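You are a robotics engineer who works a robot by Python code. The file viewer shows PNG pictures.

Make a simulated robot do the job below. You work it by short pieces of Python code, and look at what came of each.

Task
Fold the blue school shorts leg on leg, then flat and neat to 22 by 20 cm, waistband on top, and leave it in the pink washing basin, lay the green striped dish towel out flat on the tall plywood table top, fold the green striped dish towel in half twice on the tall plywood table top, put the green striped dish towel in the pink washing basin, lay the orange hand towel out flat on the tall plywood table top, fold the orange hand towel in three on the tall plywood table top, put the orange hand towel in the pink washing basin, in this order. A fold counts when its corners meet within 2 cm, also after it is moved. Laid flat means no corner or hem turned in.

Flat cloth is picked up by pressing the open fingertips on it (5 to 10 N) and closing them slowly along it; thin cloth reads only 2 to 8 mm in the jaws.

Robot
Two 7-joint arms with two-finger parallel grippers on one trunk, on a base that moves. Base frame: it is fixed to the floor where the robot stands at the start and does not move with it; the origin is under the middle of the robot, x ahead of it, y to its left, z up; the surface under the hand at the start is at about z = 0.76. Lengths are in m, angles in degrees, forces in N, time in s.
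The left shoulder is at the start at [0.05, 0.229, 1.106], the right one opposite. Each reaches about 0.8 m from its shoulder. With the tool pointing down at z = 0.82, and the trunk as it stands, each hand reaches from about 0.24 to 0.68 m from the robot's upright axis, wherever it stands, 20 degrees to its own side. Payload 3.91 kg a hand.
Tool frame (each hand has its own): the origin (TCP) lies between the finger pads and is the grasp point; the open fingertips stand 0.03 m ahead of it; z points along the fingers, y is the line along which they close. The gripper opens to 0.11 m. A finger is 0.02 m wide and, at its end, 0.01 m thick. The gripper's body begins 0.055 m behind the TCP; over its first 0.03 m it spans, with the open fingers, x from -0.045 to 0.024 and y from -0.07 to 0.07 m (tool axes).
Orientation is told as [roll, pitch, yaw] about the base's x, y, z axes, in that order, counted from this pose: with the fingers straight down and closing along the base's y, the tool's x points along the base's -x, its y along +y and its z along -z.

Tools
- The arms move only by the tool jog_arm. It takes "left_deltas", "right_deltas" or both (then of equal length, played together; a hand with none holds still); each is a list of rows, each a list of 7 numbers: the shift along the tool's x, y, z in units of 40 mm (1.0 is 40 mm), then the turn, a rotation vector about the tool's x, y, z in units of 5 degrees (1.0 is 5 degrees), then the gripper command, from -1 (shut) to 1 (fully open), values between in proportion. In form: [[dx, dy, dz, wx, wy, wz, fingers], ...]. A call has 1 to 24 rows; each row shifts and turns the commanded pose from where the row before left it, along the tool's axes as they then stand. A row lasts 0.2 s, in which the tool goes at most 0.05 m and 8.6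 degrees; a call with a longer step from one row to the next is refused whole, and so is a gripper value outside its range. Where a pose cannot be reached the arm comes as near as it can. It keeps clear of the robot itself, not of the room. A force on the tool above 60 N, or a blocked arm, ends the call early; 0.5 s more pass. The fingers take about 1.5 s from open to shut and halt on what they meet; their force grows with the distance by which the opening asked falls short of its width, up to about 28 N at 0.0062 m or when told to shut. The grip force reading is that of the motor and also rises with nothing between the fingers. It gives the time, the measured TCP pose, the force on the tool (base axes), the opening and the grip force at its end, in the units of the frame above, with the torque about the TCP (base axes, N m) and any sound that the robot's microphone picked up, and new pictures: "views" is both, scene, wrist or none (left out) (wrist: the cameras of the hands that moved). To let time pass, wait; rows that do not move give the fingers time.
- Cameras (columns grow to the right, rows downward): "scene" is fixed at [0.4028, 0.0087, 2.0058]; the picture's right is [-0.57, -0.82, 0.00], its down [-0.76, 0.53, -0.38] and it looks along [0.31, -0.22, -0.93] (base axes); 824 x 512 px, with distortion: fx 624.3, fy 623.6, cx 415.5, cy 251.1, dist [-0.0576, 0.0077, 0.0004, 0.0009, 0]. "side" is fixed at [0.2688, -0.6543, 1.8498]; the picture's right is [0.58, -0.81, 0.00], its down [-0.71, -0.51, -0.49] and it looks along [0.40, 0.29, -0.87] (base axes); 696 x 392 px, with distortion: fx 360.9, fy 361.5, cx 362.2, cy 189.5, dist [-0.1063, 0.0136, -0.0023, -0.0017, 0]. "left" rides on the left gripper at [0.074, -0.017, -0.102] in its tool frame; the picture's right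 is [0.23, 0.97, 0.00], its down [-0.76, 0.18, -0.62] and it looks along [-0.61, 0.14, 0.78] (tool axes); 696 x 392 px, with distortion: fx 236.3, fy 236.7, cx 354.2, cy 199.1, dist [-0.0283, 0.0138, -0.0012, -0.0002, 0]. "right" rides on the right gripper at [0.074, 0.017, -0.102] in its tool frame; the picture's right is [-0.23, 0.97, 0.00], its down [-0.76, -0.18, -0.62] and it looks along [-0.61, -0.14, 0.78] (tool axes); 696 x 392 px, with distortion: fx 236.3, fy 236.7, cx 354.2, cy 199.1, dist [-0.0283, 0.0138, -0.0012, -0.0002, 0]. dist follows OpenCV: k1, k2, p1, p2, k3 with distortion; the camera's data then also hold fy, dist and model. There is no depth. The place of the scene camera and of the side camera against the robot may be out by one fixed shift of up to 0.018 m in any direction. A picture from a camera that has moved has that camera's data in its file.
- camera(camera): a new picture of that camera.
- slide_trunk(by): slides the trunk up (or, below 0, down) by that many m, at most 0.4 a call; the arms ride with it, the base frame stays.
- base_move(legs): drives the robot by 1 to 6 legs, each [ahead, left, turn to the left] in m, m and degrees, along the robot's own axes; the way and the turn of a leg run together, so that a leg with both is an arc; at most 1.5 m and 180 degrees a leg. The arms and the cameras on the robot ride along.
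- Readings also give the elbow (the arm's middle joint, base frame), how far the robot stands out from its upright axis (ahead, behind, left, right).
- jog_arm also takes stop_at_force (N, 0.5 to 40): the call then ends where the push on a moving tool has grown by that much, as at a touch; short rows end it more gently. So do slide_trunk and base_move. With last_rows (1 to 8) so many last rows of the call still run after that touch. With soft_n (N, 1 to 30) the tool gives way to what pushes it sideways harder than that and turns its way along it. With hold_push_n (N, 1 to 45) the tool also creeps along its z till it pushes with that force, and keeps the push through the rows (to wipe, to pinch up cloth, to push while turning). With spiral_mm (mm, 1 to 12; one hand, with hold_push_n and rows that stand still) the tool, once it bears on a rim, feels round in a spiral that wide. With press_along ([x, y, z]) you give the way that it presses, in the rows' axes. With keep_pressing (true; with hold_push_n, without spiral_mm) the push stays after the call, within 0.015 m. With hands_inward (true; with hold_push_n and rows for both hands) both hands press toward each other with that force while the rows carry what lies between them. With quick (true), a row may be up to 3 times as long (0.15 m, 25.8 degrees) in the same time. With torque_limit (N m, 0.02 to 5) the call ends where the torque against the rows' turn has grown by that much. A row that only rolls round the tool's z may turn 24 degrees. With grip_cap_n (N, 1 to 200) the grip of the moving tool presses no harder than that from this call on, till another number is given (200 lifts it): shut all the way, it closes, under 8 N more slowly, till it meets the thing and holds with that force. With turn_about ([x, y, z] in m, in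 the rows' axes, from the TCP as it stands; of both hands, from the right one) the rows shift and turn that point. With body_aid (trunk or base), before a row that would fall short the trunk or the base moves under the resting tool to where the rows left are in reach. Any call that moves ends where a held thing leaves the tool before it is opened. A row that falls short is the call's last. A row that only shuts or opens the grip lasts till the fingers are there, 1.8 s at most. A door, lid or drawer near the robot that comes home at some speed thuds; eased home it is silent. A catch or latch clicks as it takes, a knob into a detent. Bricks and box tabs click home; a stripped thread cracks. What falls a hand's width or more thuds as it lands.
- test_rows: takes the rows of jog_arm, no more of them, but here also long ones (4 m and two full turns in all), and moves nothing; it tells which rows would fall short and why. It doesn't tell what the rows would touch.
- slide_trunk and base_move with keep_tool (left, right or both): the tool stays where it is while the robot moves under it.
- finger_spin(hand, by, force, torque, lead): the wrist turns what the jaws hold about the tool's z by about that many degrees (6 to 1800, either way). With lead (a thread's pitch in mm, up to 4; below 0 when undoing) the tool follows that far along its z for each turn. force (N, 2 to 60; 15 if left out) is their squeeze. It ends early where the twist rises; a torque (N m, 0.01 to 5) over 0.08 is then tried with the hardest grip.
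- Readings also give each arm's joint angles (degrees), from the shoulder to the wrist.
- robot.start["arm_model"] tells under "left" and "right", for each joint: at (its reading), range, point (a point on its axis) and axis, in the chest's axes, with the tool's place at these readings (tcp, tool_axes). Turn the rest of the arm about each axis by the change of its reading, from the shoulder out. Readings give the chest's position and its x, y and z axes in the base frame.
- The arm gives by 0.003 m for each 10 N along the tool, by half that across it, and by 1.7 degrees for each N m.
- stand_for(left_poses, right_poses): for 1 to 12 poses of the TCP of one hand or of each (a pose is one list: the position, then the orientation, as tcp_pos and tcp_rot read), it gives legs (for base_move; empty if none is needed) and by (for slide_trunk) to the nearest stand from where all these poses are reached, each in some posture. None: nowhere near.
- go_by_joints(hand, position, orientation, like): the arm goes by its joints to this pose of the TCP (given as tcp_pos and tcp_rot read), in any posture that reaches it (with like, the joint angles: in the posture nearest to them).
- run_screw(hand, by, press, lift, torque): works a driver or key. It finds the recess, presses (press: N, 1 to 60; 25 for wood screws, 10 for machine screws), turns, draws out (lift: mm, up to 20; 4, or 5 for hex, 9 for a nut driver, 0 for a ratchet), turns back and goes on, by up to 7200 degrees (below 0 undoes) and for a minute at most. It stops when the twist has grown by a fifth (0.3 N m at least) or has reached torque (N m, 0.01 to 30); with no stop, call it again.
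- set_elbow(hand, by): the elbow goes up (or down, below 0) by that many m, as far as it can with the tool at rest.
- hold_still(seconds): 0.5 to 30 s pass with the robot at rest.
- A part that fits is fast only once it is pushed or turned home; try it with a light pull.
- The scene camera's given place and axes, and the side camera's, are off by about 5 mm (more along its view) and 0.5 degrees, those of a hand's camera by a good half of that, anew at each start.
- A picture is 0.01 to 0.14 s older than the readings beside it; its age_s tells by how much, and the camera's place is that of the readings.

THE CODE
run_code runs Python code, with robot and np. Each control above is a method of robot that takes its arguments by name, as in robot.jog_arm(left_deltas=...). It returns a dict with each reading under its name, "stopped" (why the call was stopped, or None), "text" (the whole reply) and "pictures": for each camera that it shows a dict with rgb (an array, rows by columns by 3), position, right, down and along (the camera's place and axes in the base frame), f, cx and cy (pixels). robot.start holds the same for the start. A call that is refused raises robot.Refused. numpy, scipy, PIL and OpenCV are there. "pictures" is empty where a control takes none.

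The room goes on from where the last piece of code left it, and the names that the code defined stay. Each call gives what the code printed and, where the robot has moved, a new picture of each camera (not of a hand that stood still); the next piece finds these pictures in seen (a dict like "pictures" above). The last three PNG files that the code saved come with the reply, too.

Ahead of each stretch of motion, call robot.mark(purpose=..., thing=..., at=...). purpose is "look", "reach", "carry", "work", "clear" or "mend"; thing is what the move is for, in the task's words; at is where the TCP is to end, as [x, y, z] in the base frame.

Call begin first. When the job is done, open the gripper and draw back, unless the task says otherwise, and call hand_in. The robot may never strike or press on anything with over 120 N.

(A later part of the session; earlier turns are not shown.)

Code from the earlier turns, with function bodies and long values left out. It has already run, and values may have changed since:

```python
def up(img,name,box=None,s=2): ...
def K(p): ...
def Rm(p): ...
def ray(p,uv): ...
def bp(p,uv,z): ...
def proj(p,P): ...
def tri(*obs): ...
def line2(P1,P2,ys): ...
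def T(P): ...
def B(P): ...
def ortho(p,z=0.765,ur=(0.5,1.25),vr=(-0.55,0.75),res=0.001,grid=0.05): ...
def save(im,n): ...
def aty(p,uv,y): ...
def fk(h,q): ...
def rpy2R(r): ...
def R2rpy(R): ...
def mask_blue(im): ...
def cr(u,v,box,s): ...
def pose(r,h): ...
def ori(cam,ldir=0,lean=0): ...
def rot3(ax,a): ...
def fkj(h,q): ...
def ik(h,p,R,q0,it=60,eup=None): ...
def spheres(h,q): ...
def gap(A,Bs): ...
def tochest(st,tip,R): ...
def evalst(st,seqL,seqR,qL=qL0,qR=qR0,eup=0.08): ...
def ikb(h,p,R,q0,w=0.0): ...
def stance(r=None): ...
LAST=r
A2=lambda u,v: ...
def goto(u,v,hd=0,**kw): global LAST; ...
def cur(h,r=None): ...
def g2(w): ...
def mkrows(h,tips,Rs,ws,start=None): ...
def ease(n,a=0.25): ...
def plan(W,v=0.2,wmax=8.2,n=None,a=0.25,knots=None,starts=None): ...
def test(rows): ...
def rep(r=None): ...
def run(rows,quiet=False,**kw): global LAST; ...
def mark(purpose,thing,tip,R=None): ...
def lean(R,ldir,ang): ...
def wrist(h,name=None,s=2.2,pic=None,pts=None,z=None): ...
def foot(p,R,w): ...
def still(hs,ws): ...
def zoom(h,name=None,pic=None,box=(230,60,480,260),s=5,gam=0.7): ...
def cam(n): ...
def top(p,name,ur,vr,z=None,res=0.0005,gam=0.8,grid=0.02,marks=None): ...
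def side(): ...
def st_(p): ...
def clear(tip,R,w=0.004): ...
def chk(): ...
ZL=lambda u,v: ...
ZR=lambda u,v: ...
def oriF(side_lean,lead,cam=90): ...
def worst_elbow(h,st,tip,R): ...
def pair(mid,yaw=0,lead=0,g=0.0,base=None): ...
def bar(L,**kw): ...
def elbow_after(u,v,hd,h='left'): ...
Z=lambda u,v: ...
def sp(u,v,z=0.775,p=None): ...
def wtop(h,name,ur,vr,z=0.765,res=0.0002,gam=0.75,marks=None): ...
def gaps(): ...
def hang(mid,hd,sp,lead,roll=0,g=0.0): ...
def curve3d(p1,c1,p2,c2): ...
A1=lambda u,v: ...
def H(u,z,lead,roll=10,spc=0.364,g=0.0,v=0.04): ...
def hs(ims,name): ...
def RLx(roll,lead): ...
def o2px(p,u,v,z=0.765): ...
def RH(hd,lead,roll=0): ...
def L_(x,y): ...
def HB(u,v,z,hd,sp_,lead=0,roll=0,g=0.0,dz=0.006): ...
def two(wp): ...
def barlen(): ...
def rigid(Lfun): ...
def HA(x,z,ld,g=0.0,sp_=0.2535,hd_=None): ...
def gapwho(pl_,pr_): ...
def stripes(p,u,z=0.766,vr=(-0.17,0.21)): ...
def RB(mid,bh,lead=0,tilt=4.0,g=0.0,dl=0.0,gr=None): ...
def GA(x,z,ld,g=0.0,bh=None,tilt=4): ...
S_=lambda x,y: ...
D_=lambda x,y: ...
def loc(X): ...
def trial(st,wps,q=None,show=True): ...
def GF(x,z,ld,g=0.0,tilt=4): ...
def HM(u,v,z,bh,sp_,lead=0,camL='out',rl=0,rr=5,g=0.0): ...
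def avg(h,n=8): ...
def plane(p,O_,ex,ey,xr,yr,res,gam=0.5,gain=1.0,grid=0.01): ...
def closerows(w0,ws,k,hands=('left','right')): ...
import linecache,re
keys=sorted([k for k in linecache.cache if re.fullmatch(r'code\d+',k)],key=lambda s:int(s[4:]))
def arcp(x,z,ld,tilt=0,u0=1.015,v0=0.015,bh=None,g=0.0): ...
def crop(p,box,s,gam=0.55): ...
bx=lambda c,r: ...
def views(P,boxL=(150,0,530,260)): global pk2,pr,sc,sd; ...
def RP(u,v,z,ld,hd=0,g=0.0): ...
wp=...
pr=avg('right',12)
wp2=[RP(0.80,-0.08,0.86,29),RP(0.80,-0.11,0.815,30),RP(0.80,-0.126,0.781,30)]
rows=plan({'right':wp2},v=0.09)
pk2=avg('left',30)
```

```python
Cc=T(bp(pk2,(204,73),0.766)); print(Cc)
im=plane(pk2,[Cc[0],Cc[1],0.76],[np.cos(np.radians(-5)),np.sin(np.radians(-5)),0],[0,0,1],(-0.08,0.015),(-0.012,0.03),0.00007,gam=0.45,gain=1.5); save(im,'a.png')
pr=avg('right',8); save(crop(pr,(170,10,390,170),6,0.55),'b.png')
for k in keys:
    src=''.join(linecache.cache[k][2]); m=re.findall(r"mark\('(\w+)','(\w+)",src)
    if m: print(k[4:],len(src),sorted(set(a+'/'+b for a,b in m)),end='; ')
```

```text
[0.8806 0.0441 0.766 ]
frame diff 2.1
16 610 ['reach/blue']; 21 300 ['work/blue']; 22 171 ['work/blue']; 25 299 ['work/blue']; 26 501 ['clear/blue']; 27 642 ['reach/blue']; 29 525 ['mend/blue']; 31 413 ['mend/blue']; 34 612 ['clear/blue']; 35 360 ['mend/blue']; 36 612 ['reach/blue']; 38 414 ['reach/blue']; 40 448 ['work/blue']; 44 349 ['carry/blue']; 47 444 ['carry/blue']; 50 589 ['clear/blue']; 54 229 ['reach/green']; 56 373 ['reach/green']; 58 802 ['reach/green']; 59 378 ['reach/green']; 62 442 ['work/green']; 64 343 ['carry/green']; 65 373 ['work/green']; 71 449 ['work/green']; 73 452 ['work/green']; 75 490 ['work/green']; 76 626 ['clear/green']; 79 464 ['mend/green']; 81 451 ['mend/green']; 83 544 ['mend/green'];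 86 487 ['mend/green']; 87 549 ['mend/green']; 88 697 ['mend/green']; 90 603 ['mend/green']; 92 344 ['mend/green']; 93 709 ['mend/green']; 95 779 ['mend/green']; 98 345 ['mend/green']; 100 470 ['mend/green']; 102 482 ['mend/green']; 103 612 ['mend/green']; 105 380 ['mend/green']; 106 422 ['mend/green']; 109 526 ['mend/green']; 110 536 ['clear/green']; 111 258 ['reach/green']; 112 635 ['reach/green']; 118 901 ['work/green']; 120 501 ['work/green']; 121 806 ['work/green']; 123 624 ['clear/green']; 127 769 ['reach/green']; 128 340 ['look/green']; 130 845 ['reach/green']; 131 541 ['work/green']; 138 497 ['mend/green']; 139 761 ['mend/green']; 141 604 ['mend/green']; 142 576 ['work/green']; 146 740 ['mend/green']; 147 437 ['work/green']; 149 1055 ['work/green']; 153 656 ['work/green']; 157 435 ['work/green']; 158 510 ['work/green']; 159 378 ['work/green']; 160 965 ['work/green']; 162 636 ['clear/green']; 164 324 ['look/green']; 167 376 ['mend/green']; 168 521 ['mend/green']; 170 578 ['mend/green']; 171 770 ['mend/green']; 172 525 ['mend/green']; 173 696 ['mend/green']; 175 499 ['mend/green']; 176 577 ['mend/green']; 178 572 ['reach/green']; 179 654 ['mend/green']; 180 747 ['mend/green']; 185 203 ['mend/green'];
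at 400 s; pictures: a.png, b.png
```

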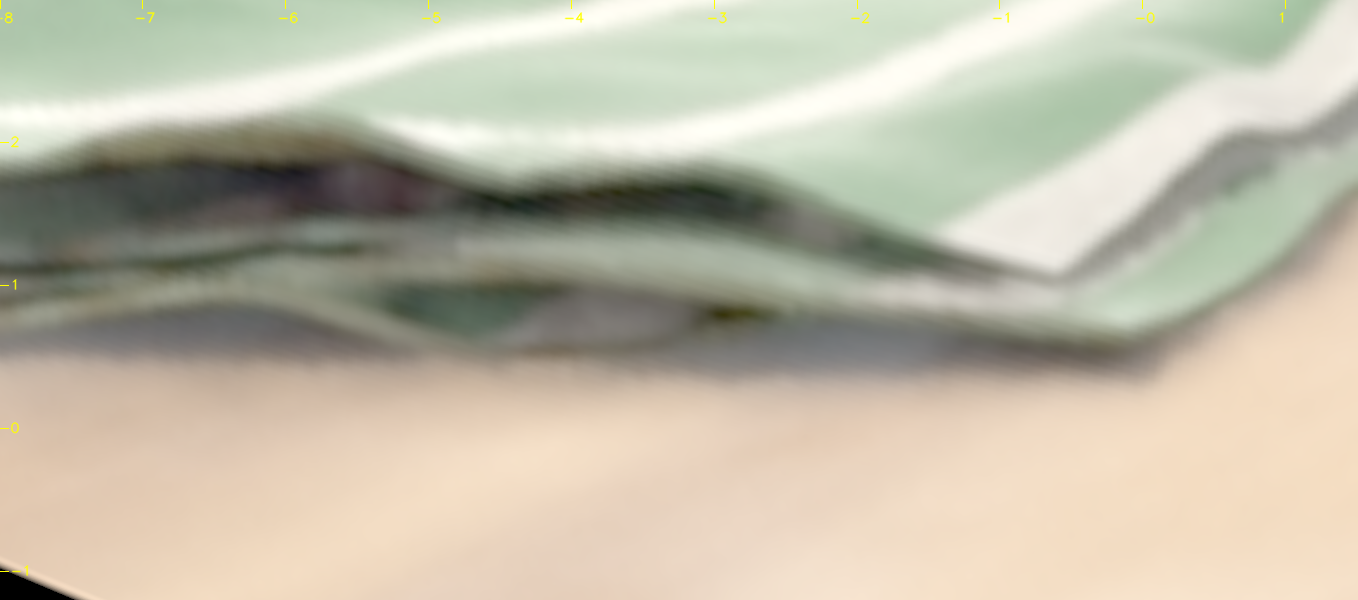

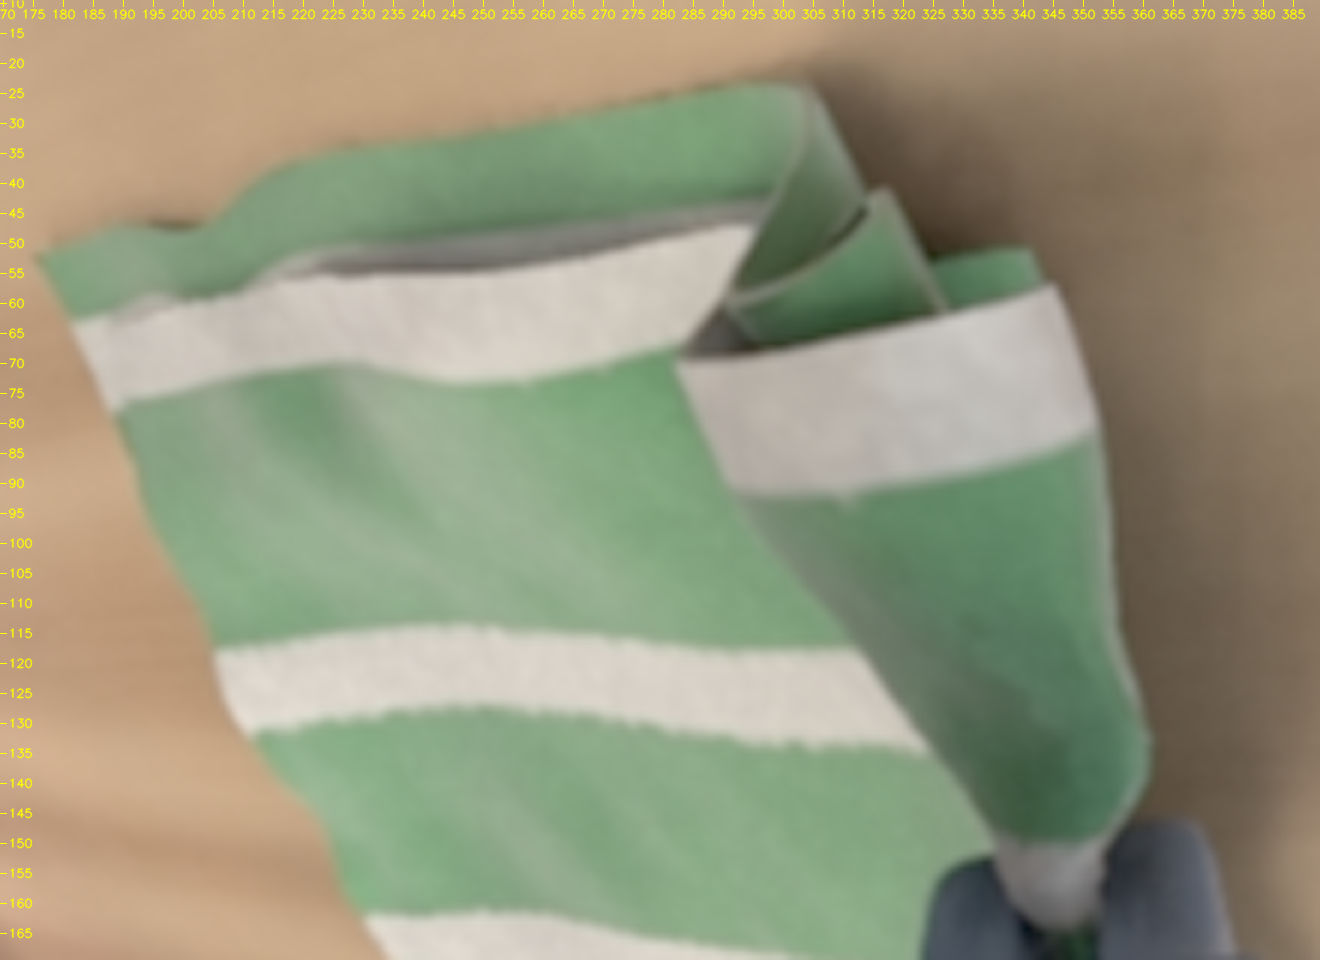

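```python
rep()
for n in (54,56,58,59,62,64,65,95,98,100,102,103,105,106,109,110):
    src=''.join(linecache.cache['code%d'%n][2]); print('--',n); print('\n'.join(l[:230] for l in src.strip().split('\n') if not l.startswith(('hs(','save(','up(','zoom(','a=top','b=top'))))
```

```text
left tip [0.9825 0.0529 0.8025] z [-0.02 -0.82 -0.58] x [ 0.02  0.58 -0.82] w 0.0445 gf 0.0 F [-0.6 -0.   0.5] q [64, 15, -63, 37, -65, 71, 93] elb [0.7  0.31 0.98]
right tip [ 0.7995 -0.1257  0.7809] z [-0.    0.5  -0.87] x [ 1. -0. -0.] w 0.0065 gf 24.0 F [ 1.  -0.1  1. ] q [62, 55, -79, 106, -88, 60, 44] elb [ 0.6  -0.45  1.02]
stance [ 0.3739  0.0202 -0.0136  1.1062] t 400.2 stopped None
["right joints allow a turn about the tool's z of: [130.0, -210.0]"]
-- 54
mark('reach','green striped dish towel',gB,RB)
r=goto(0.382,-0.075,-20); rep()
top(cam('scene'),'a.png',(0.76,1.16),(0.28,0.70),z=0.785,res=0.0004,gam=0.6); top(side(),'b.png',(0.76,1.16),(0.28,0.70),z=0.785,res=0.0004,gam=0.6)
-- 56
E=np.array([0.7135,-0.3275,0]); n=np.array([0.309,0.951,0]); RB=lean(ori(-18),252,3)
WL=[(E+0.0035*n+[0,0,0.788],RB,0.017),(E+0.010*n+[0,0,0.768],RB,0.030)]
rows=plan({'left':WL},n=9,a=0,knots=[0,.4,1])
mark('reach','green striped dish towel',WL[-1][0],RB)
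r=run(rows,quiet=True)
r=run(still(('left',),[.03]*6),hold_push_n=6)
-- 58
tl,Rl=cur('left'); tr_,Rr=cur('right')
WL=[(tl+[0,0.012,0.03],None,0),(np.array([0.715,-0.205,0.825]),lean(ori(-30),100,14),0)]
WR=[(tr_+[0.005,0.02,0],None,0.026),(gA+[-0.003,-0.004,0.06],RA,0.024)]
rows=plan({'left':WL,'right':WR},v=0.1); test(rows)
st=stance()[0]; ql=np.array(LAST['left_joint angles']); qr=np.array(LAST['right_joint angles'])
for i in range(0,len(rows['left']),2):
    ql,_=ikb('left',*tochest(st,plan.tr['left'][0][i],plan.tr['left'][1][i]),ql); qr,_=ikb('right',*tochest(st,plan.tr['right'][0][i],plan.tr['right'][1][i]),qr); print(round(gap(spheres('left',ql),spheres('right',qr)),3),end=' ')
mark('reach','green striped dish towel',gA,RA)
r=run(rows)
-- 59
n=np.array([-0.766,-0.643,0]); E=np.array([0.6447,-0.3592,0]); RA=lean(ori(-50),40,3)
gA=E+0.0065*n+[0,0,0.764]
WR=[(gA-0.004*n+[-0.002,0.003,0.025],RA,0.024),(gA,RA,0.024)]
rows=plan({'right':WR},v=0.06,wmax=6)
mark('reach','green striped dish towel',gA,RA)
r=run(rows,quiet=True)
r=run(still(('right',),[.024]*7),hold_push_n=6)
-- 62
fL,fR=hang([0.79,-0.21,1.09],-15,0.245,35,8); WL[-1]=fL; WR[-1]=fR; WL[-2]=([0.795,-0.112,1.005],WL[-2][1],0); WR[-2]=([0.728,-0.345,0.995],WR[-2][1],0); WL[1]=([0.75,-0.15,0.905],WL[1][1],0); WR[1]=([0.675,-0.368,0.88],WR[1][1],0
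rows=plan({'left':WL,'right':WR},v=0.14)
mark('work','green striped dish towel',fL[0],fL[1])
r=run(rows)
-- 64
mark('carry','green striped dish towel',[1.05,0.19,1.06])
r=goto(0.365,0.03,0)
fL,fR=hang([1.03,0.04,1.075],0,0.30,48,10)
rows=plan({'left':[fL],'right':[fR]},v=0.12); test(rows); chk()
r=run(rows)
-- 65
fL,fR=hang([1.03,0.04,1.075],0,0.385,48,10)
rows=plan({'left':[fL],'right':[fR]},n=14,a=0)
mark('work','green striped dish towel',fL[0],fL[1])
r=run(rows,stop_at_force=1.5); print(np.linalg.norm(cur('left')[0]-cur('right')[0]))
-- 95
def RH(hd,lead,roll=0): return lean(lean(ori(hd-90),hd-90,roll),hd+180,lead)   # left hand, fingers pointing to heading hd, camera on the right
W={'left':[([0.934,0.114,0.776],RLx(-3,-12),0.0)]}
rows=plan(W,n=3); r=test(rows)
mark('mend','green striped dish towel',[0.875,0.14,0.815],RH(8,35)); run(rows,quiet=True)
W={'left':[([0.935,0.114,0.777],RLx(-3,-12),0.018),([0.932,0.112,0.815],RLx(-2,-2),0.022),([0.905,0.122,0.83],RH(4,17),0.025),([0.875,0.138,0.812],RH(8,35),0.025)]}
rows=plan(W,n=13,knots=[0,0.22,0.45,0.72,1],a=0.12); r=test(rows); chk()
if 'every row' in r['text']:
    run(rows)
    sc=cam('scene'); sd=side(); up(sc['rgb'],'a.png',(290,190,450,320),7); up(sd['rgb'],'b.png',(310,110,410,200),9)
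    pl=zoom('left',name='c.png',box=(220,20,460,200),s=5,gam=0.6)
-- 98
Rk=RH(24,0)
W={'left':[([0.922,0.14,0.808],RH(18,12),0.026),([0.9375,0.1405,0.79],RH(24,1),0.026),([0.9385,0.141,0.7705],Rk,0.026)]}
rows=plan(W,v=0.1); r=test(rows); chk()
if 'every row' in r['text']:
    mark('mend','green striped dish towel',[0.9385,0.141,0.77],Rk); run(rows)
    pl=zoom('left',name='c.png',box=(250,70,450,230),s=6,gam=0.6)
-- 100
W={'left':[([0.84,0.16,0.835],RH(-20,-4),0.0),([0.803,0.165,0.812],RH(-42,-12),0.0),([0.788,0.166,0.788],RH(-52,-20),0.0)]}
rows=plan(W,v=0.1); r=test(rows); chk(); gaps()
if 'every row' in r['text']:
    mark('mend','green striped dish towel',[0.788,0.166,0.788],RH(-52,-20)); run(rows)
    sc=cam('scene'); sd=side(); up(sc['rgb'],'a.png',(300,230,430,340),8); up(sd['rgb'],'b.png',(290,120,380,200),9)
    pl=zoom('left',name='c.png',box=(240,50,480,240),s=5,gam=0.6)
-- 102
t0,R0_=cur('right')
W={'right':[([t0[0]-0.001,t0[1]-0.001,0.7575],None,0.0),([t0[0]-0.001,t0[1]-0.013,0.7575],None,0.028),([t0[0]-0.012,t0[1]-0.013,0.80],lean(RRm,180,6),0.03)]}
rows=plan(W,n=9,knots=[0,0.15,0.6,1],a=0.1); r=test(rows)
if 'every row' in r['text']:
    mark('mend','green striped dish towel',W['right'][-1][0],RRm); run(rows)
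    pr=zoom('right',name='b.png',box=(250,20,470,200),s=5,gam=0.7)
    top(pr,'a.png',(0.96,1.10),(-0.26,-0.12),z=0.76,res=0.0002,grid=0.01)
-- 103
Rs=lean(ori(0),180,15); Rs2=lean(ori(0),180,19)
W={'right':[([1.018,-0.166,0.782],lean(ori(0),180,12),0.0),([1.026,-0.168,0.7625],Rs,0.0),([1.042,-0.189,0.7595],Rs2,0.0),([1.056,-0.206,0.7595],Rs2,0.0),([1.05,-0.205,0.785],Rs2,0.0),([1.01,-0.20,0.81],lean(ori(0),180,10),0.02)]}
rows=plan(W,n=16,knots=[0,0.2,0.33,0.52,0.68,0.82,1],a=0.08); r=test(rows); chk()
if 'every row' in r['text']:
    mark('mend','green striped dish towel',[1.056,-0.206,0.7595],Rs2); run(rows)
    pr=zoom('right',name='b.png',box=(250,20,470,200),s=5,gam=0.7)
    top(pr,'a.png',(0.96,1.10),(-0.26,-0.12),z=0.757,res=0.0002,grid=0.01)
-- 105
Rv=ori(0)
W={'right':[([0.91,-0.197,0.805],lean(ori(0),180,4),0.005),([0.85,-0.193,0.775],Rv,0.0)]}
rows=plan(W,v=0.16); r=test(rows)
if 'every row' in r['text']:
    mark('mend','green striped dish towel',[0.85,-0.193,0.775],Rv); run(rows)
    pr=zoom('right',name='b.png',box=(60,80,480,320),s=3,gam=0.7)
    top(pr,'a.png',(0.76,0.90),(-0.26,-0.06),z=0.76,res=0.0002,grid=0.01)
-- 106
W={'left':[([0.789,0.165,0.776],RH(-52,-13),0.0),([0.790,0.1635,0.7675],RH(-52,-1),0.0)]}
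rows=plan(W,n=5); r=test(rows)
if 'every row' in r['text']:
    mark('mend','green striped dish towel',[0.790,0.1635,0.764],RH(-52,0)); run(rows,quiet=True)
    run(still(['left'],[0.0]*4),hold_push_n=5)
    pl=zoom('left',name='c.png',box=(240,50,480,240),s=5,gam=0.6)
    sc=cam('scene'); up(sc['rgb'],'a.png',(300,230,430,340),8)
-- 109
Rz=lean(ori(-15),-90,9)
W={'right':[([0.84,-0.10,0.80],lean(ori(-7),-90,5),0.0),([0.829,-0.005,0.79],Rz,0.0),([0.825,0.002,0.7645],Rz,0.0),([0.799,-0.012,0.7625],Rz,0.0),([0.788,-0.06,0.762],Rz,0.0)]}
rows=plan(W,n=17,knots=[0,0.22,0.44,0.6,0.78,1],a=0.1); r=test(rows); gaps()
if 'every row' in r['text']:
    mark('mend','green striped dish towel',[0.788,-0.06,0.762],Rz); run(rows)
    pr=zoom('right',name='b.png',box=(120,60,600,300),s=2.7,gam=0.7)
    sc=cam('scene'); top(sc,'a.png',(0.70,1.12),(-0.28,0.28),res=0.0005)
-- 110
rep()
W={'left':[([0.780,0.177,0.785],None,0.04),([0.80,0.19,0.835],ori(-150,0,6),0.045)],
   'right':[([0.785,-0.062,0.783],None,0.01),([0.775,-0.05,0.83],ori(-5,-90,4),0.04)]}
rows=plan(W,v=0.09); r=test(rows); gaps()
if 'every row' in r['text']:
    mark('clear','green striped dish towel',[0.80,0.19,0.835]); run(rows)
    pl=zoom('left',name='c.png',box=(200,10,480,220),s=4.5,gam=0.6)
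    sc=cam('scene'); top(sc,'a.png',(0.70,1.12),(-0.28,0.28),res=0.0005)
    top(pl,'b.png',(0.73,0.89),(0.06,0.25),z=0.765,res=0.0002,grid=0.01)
at 400 s; pictures: none, as the robot has not moved
```

```python
wp=[RP(0.80,-0.127,0.780,29,g=0.016),RP(0.80,-0.145,0.779,24,g=0.026),RP(0.803,-0.175,0.779,14,g=0.040),RP(0.815,-0.182,0.80,9,g=0.046),RP(0.875,-0.150,0.812,6,g=0.046)]
rows=plan({'right':wp},knots=[0,0.14,0.33,0.55,0.70,1.0],n=16,a=0.1)
for k in range(2): rows['right'][k][6]=g2(0.016)
r=test(rows); chk()
if 'every row' in r['text']:
    mark('mend','green striped dish towel',wp[-1][0],wp[-1][1]); run(rows)
    pr=avg('right',6); tr_,Rr_=cur('right')
    top(pr,'a.png',(0.80,0.93),(-0.20,-0.04),z=0.768,res=0.00014,grid=0.01,gam=0.6,marks=foot(np.r_[tr_[:2],0.765],Rr_,0.046))
```

```text
16 rows: every row is in reach
right body over table 0.06 to basin 0.406 top 1.075
left tip [0.9824 0.0527 0.8025] z [-0.02 -0.82 -0.58] x [ 0.02  0.58 -0.82] w 0.0445 gf 0.0 F [-0.9 -0.   0.5] q [64, 15, -63, 37, -65, 71, 93] elb [0.7  0.31 0.98]
right tip [ 0.8752 -0.1498  0.812 ] z [ 0.    0.11 -0.99] x [ 1. -0. -0.] w 0.0466 gf 0.0 F [0.5 0.4 0.3] q [76, 40, -83, 90, -97, 83, 50] elb [ 0.67 -0.39  1.05]
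stance [ 0.3738  0.0201 -0.0136  1.1066] t 403.8 stopped None
["right joints allow a turn about the tool's z of: [120.0, -220.0]"]
frame diff 2.75
at 404 s; pictures: scene, right, side, a.png
```

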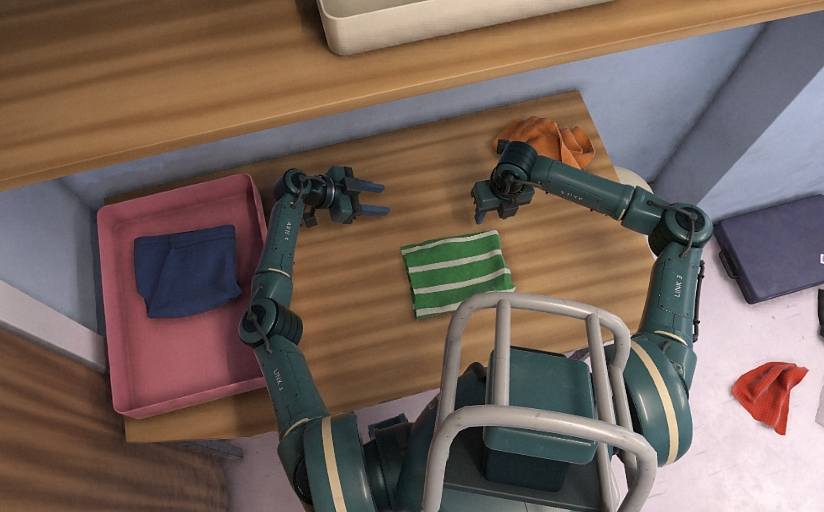

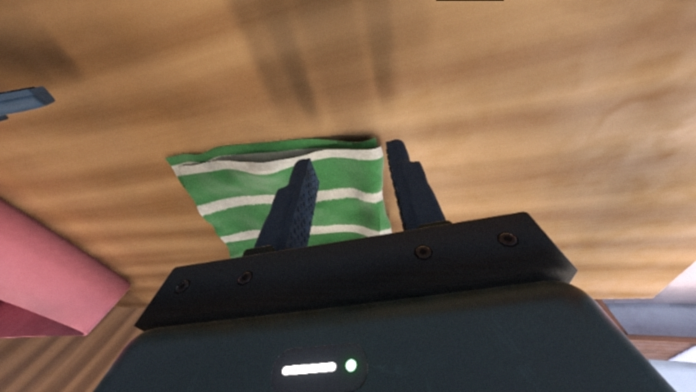

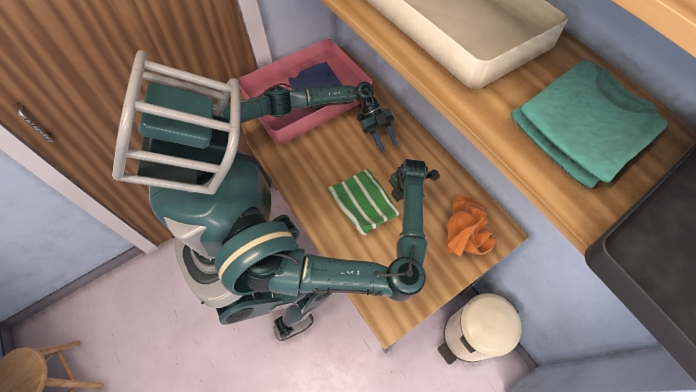

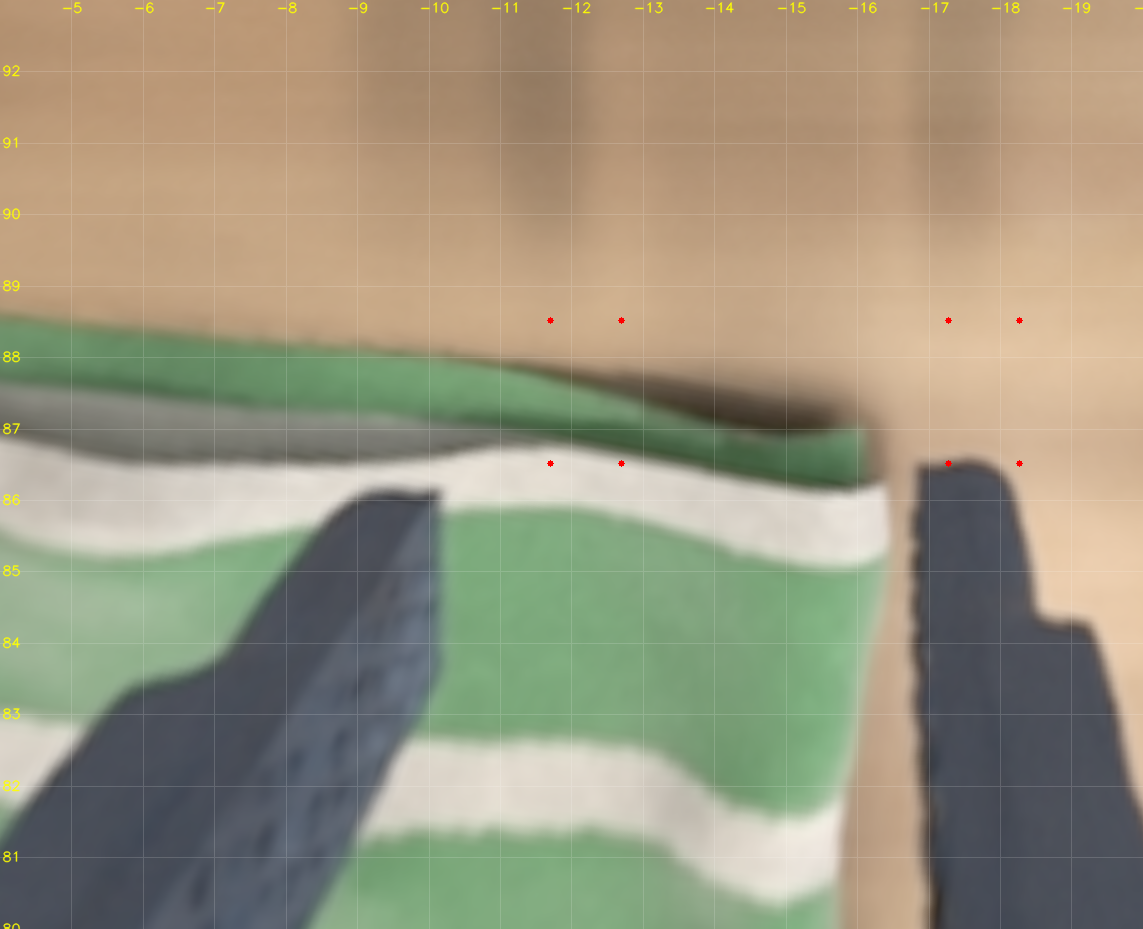

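```python
hC=-6; RH1=lean(ori(hC),hC+90,3)
W={'right':[([0.855,-0.149,0.785],RH1,0.042),([0.8525,-0.1485,0.767],RH1,0.042)]}
rows=plan(W,n=6,a=0.15); r=test(rows)
mark('mend','green striped dish towel',W['right'][-1][0],RH1); run(rows,quiet=True)
run(still(['right'],[0.042]*4),hold_push_n=4)
pr=avg('right',8); save(crop(pr,(280,85,420,185),9,0.5),'a.png')
pk2=avg('left',10); c=proj(pk2,B([0.855,-0.155,0.77]))[0].astype(int); save(crop(pk2,(c[0]-45,c[1]-25,c[0]+35,c[1]+25),14,0.5),'b.png')
```

```text
6 rows: every row is in reach
left tip [0.9823 0.0528 0.8027] z [-0.02 -0.82 -0.58] x [ 0.02  0.58 -0.82] w 0.0445 gf 0.1 F [-0.9  0.2  0.7] q [64, 15, -63, 37, -65, 71, 93] elb [0.7  0.31 0.98]
right tip [ 0.8525 -0.1486  0.7603] z [-0.01 -0.05 -1.  ] x [ 0.99 -0.1  -0.  ] w 0.0435 gf 0.1 F [-0.5 -0.1  1.9] q [73, 36, -89, 91, -105, 84, 62] elb [ 0.67 -0.37  1.03]
stance [ 0.3735  0.0202 -0.0136  1.1067] t 406.6 stopped None
["right joints allow a turn about the tool's z of: [110.0, -230.0]"]
frame diff 1.38
frame diff 3.3
at 407 s; pictures: scene, right, side, a.png, b.png
```

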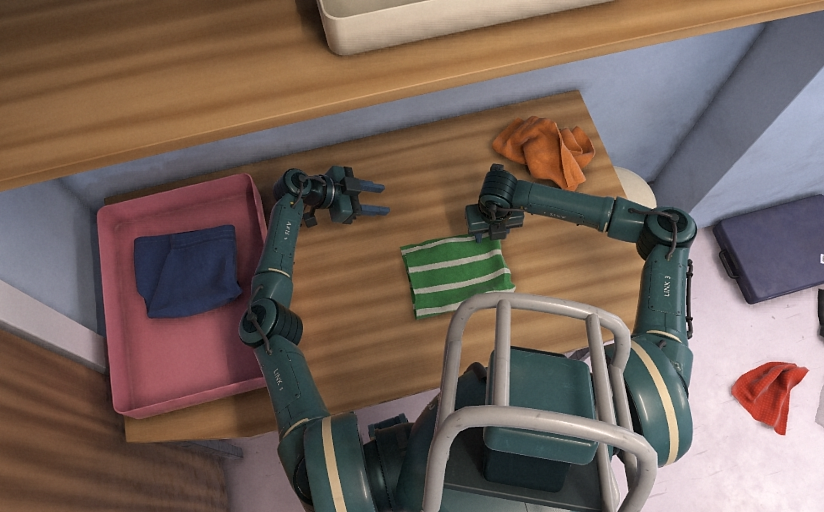

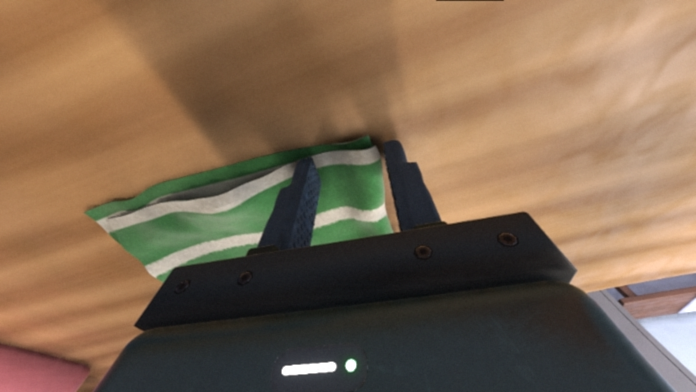

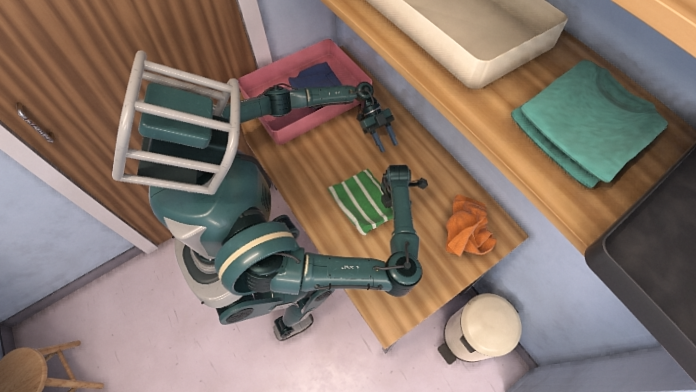

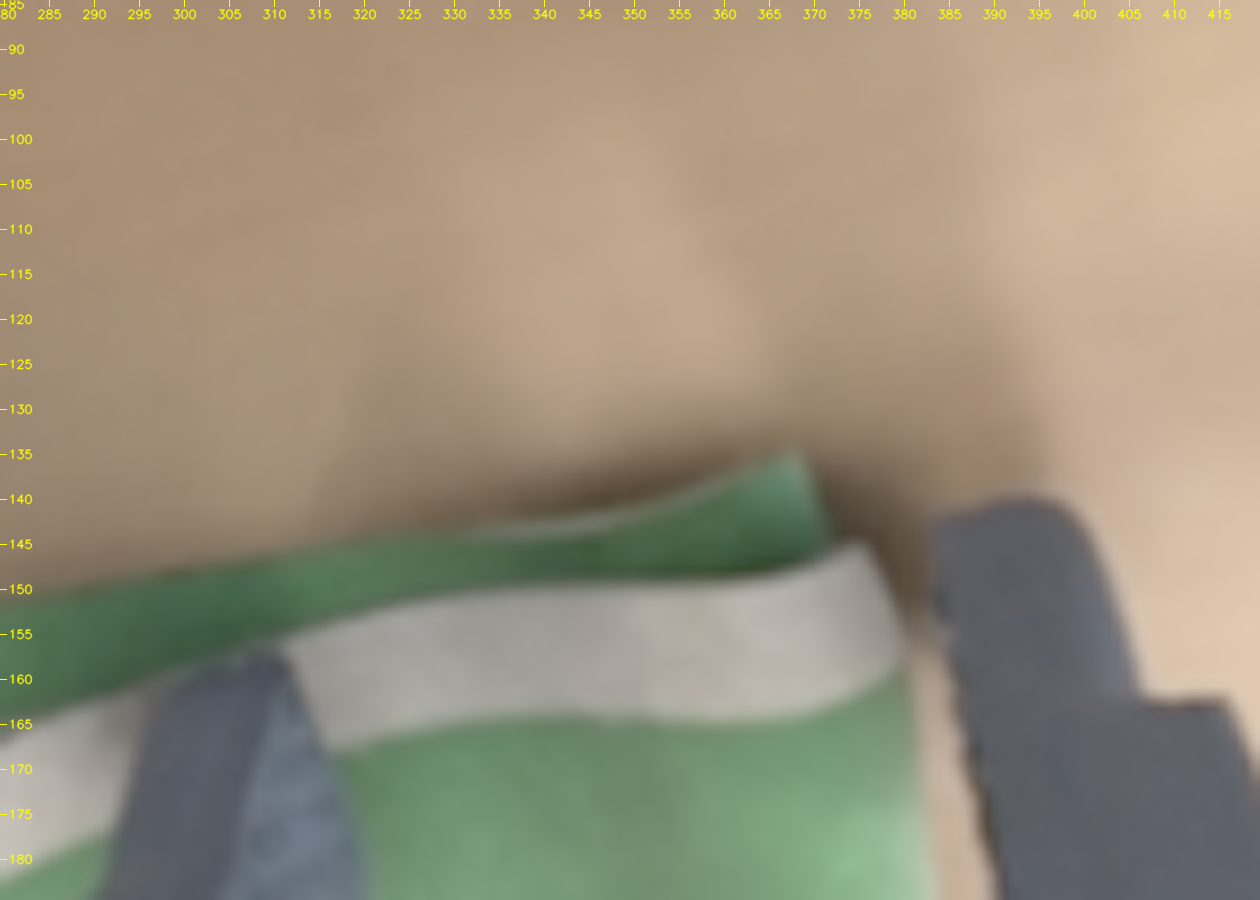

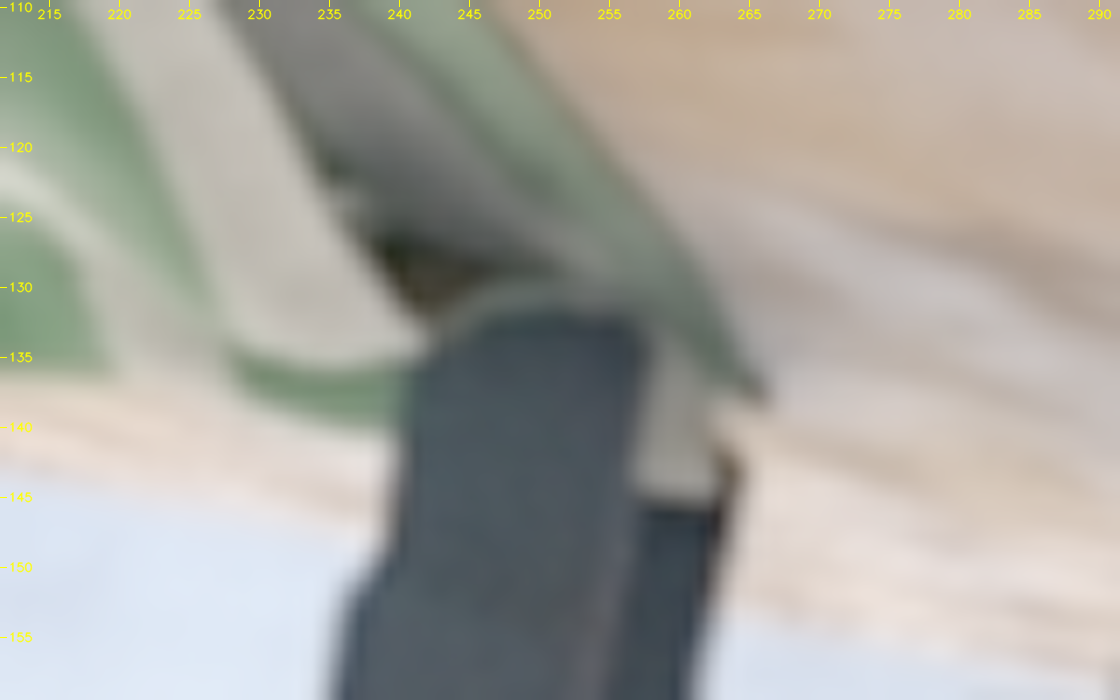

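```python
t0,R0_=cur('right'); Pin=t0-R0_[:,1]*(0.0435/2+0.005)
def tiltclose(ws,angs):
    Rs=np.array([lean(ori(hC),hC+90,a) for a in angs]); tips=np.array([Pin+R[:,1]*(max(w,0.004)/2+0.005) for R,w in zip(Rs,ws)])
    return {'right':mkrows('right',tips,Rs,np.array(ws),None)}
rows=tiltclose([0.039,0.035,0.031,0.027,0.023,0.019],[3,4,5.5,7.5,9.5,11]); print(np.round(rows['right'],3))
run(rows,hold_push_n=4)
pr=avg('right',8); save(crop(pr,(280,85,420,195),9,0.5),'a.png')
```

```text
[[-0.004 -0.06  -0.003 -0.06   0.039  0.022 -0.291]
 [-0.    -0.063 -0.01  -0.2   -0.    -0.    -0.364]
 [ 0.    -0.07  -0.013 -0.3    0.     0.    -0.436]
 [ 0.    -0.076 -0.016 -0.4   -0.     0.    -0.509]
 [-0.    -0.076 -0.014 -0.4    0.    -0.    -0.582]
 [-0.    -0.07  -0.009 -0.3    0.     0.    -0.655]]
left tip [0.9821 0.0527 0.8029] z [-0.02 -0.82 -0.58] x [ 0.02  0.58 -0.82] w 0.0445 gf 0.0 F [-1.   0.2  0.3] q [64, 15, -63, 37, -65, 71, 93] elb [0.7  0.31 0.98]
right tip [ 0.8539 -0.1377  0.7622] z [-0.02 -0.19 -0.98] x [ 0.99 -0.1   0.  ] w 0.0173 gf 0.2 F [-2.1 -1.2  7.7] q [75, 29, -92, 88, -108, 91, 66] elb [ 0.69 -0.34  1.03]
stance [ 0.3733  0.02   -0.019   1.1065] t 408.3 stopped None
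["right joints allow a turn about the tool's z of: [110.0, -240.0]"]
frame diff 4.16
at 408 s; pictures: scene, right, side, a.png
```

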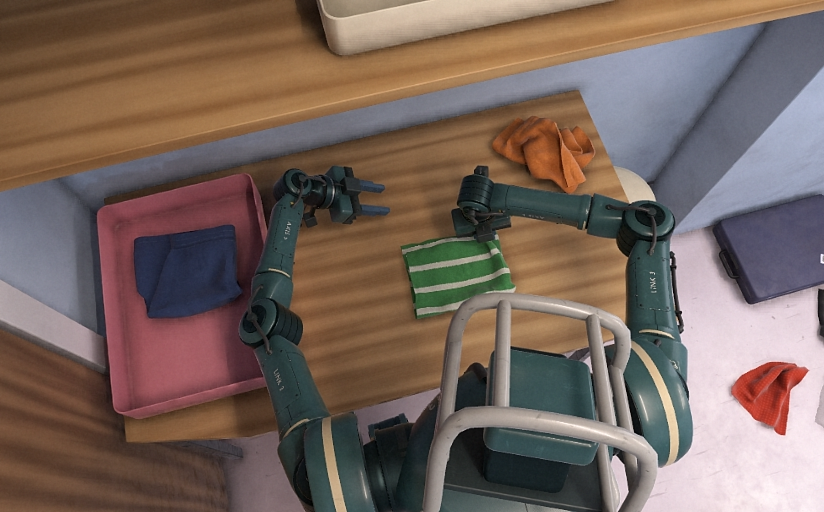

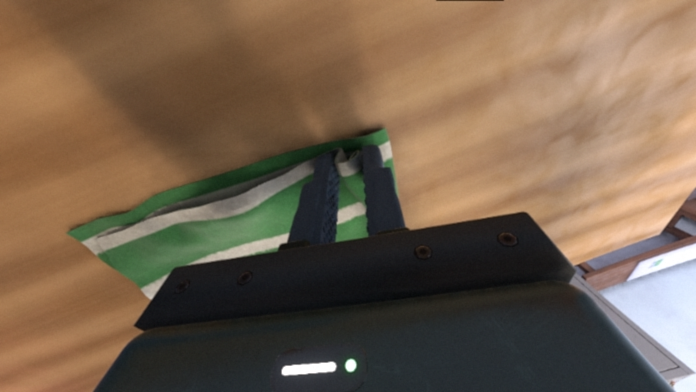

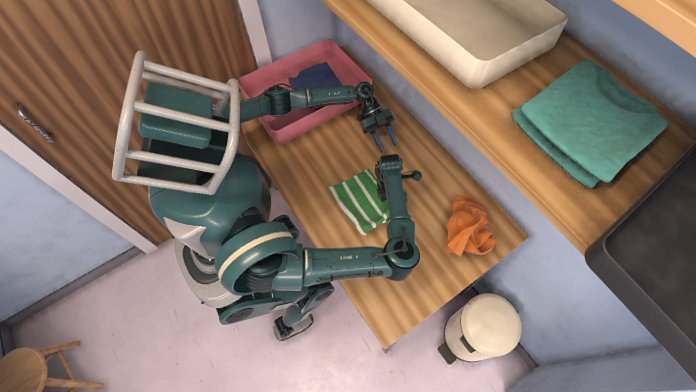

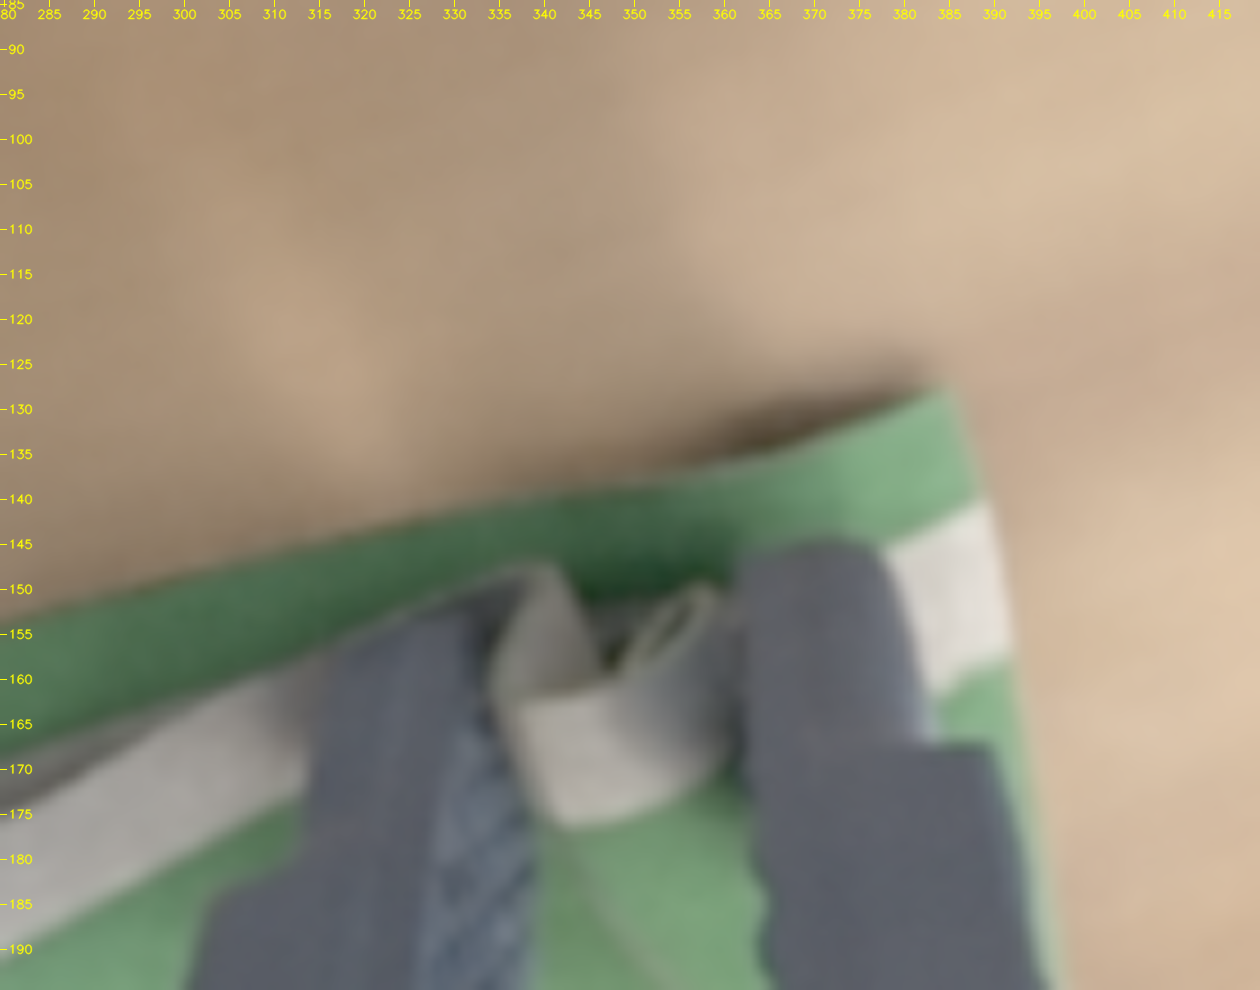

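```python
rows=tiltclose([0.013,0.007,0.0,0.0],[12,13,13,13])
run(rows,hold_push_n=4,quiet=True); print(LAST['right_width'],LAST['right_finger_force'])
tr_,Rr_=cur('right')
W={'right':[(tr_+[0,0.001,0.008],Rr_,0),([0.835,-0.125,0.86],lean(ori(10),-90,0),0),([0.80,-0.12,0.975],lean(ori(45),-90,14),0)]}
rows=plan(W,v=0.13); r=test(rows); gaps()
if 'every row' in r['text'] and LAST['right_width']>0.002:
    mark('mend','green striped dish towel',W['right'][-1][0],W['right'][-1][1]); run(rows)
    views([0.79,-0.06,0.84],(0,20,400,270))
```

```text
0.0102 26.2
10 rows: every row is in reach
gap min 0.135 ik err 0.0 end q [ 64.  15. -63.  37. -65.  71.  93.] [ 86.  46. -70. 109. -80.  95.  19.]
left tip [0.9825 0.0528 0.8025] z [-0.02 -0.82 -0.58] x [ 0.02  0.58 -0.82] w 0.0445 gf 0.1 F [-0.8 -0.1  0.4] q [64, 15, -63, 37, -65, 71, 93] elb [0.7  0.31 0.98]
right tip [ 0.8009 -0.1196  0.9731] z [-0.    0.24 -0.97] x [0.71 0.68 0.17] w 0.0095 gf 24.5 F [ 0.6  0.2 -0.2] q [86, 46, -70, 109, -80, 94, 19] elb [ 0.65 -0.42  1.1 ]
stance [ 0.3737  0.0202 -0.0136  1.1063] t 411.8 stopped None
["right joints allow a turn about the tool's z of: [150.0, -190.0]"]
frame diff 2.15
frame diff 8.04
at 413 s; pictures: scene, right, side, a.png, b.png
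```

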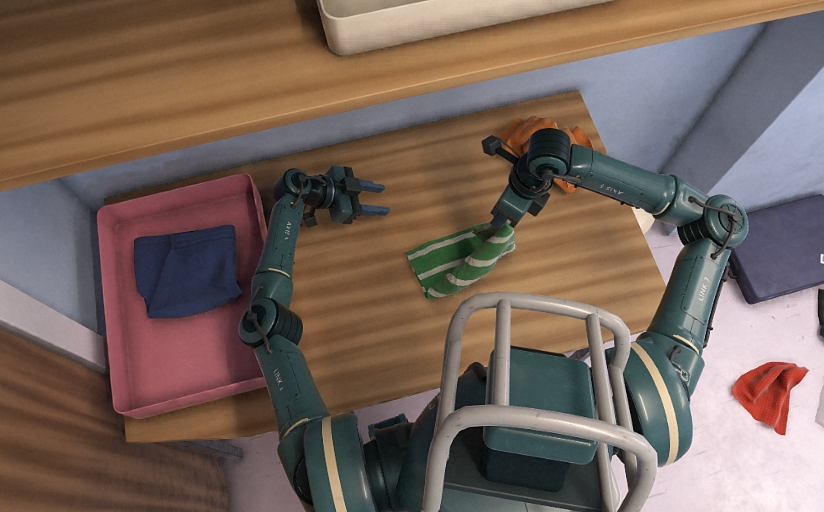

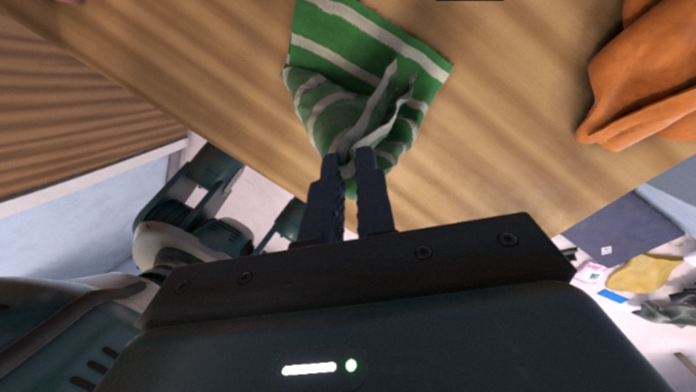

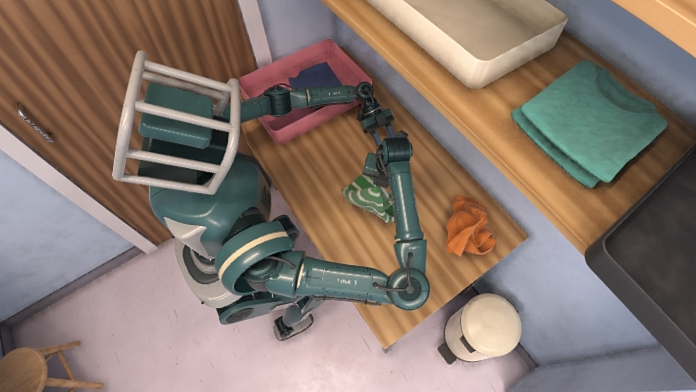

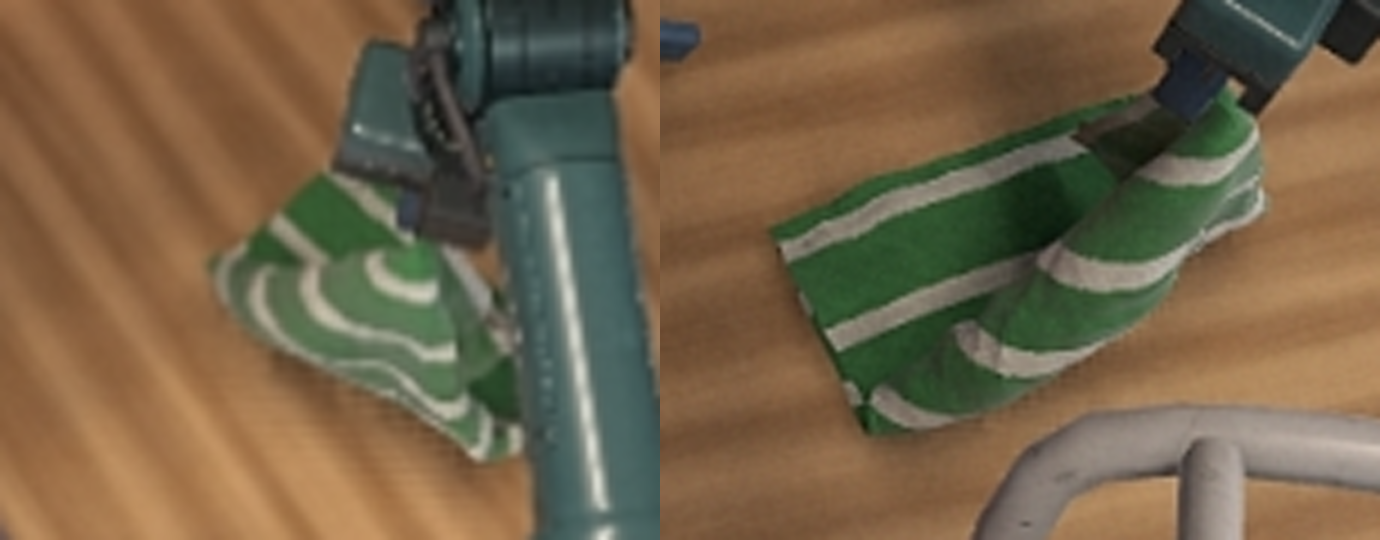

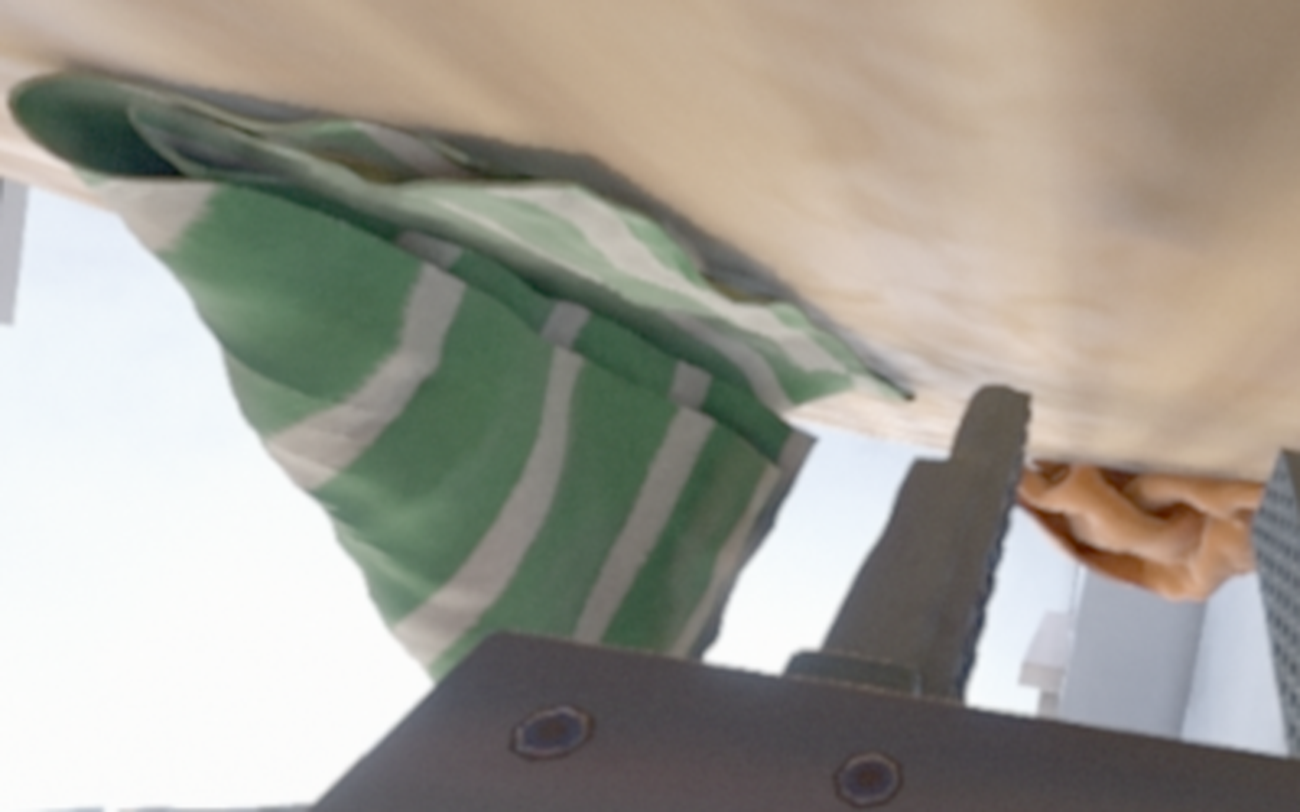

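```python
pr=avg('right',8); save(crop(pr,(310,40,450,170),8,0.5),'a.png')
pk2=avg('left',12); save(crop(pk2,(150,95,270,215),9,0.5),'b.png')
for k,a,b in (('R0',(240,163),(395,60)),('R1',(250.8,154.8),(416,73))):
    X,e=tri((pk2,a),(pr,b)); print(k,T(X).round(3),e)
```

```text
frame diff 11.62
frame diff 7.18
R0 [ 0.855 -0.1    0.815] [0.0017, 0.0017]
R1 [ 0.857 -0.127  0.801] [0.0018, 0.0018]
at 413 s; pictures: a.png, b.png
```

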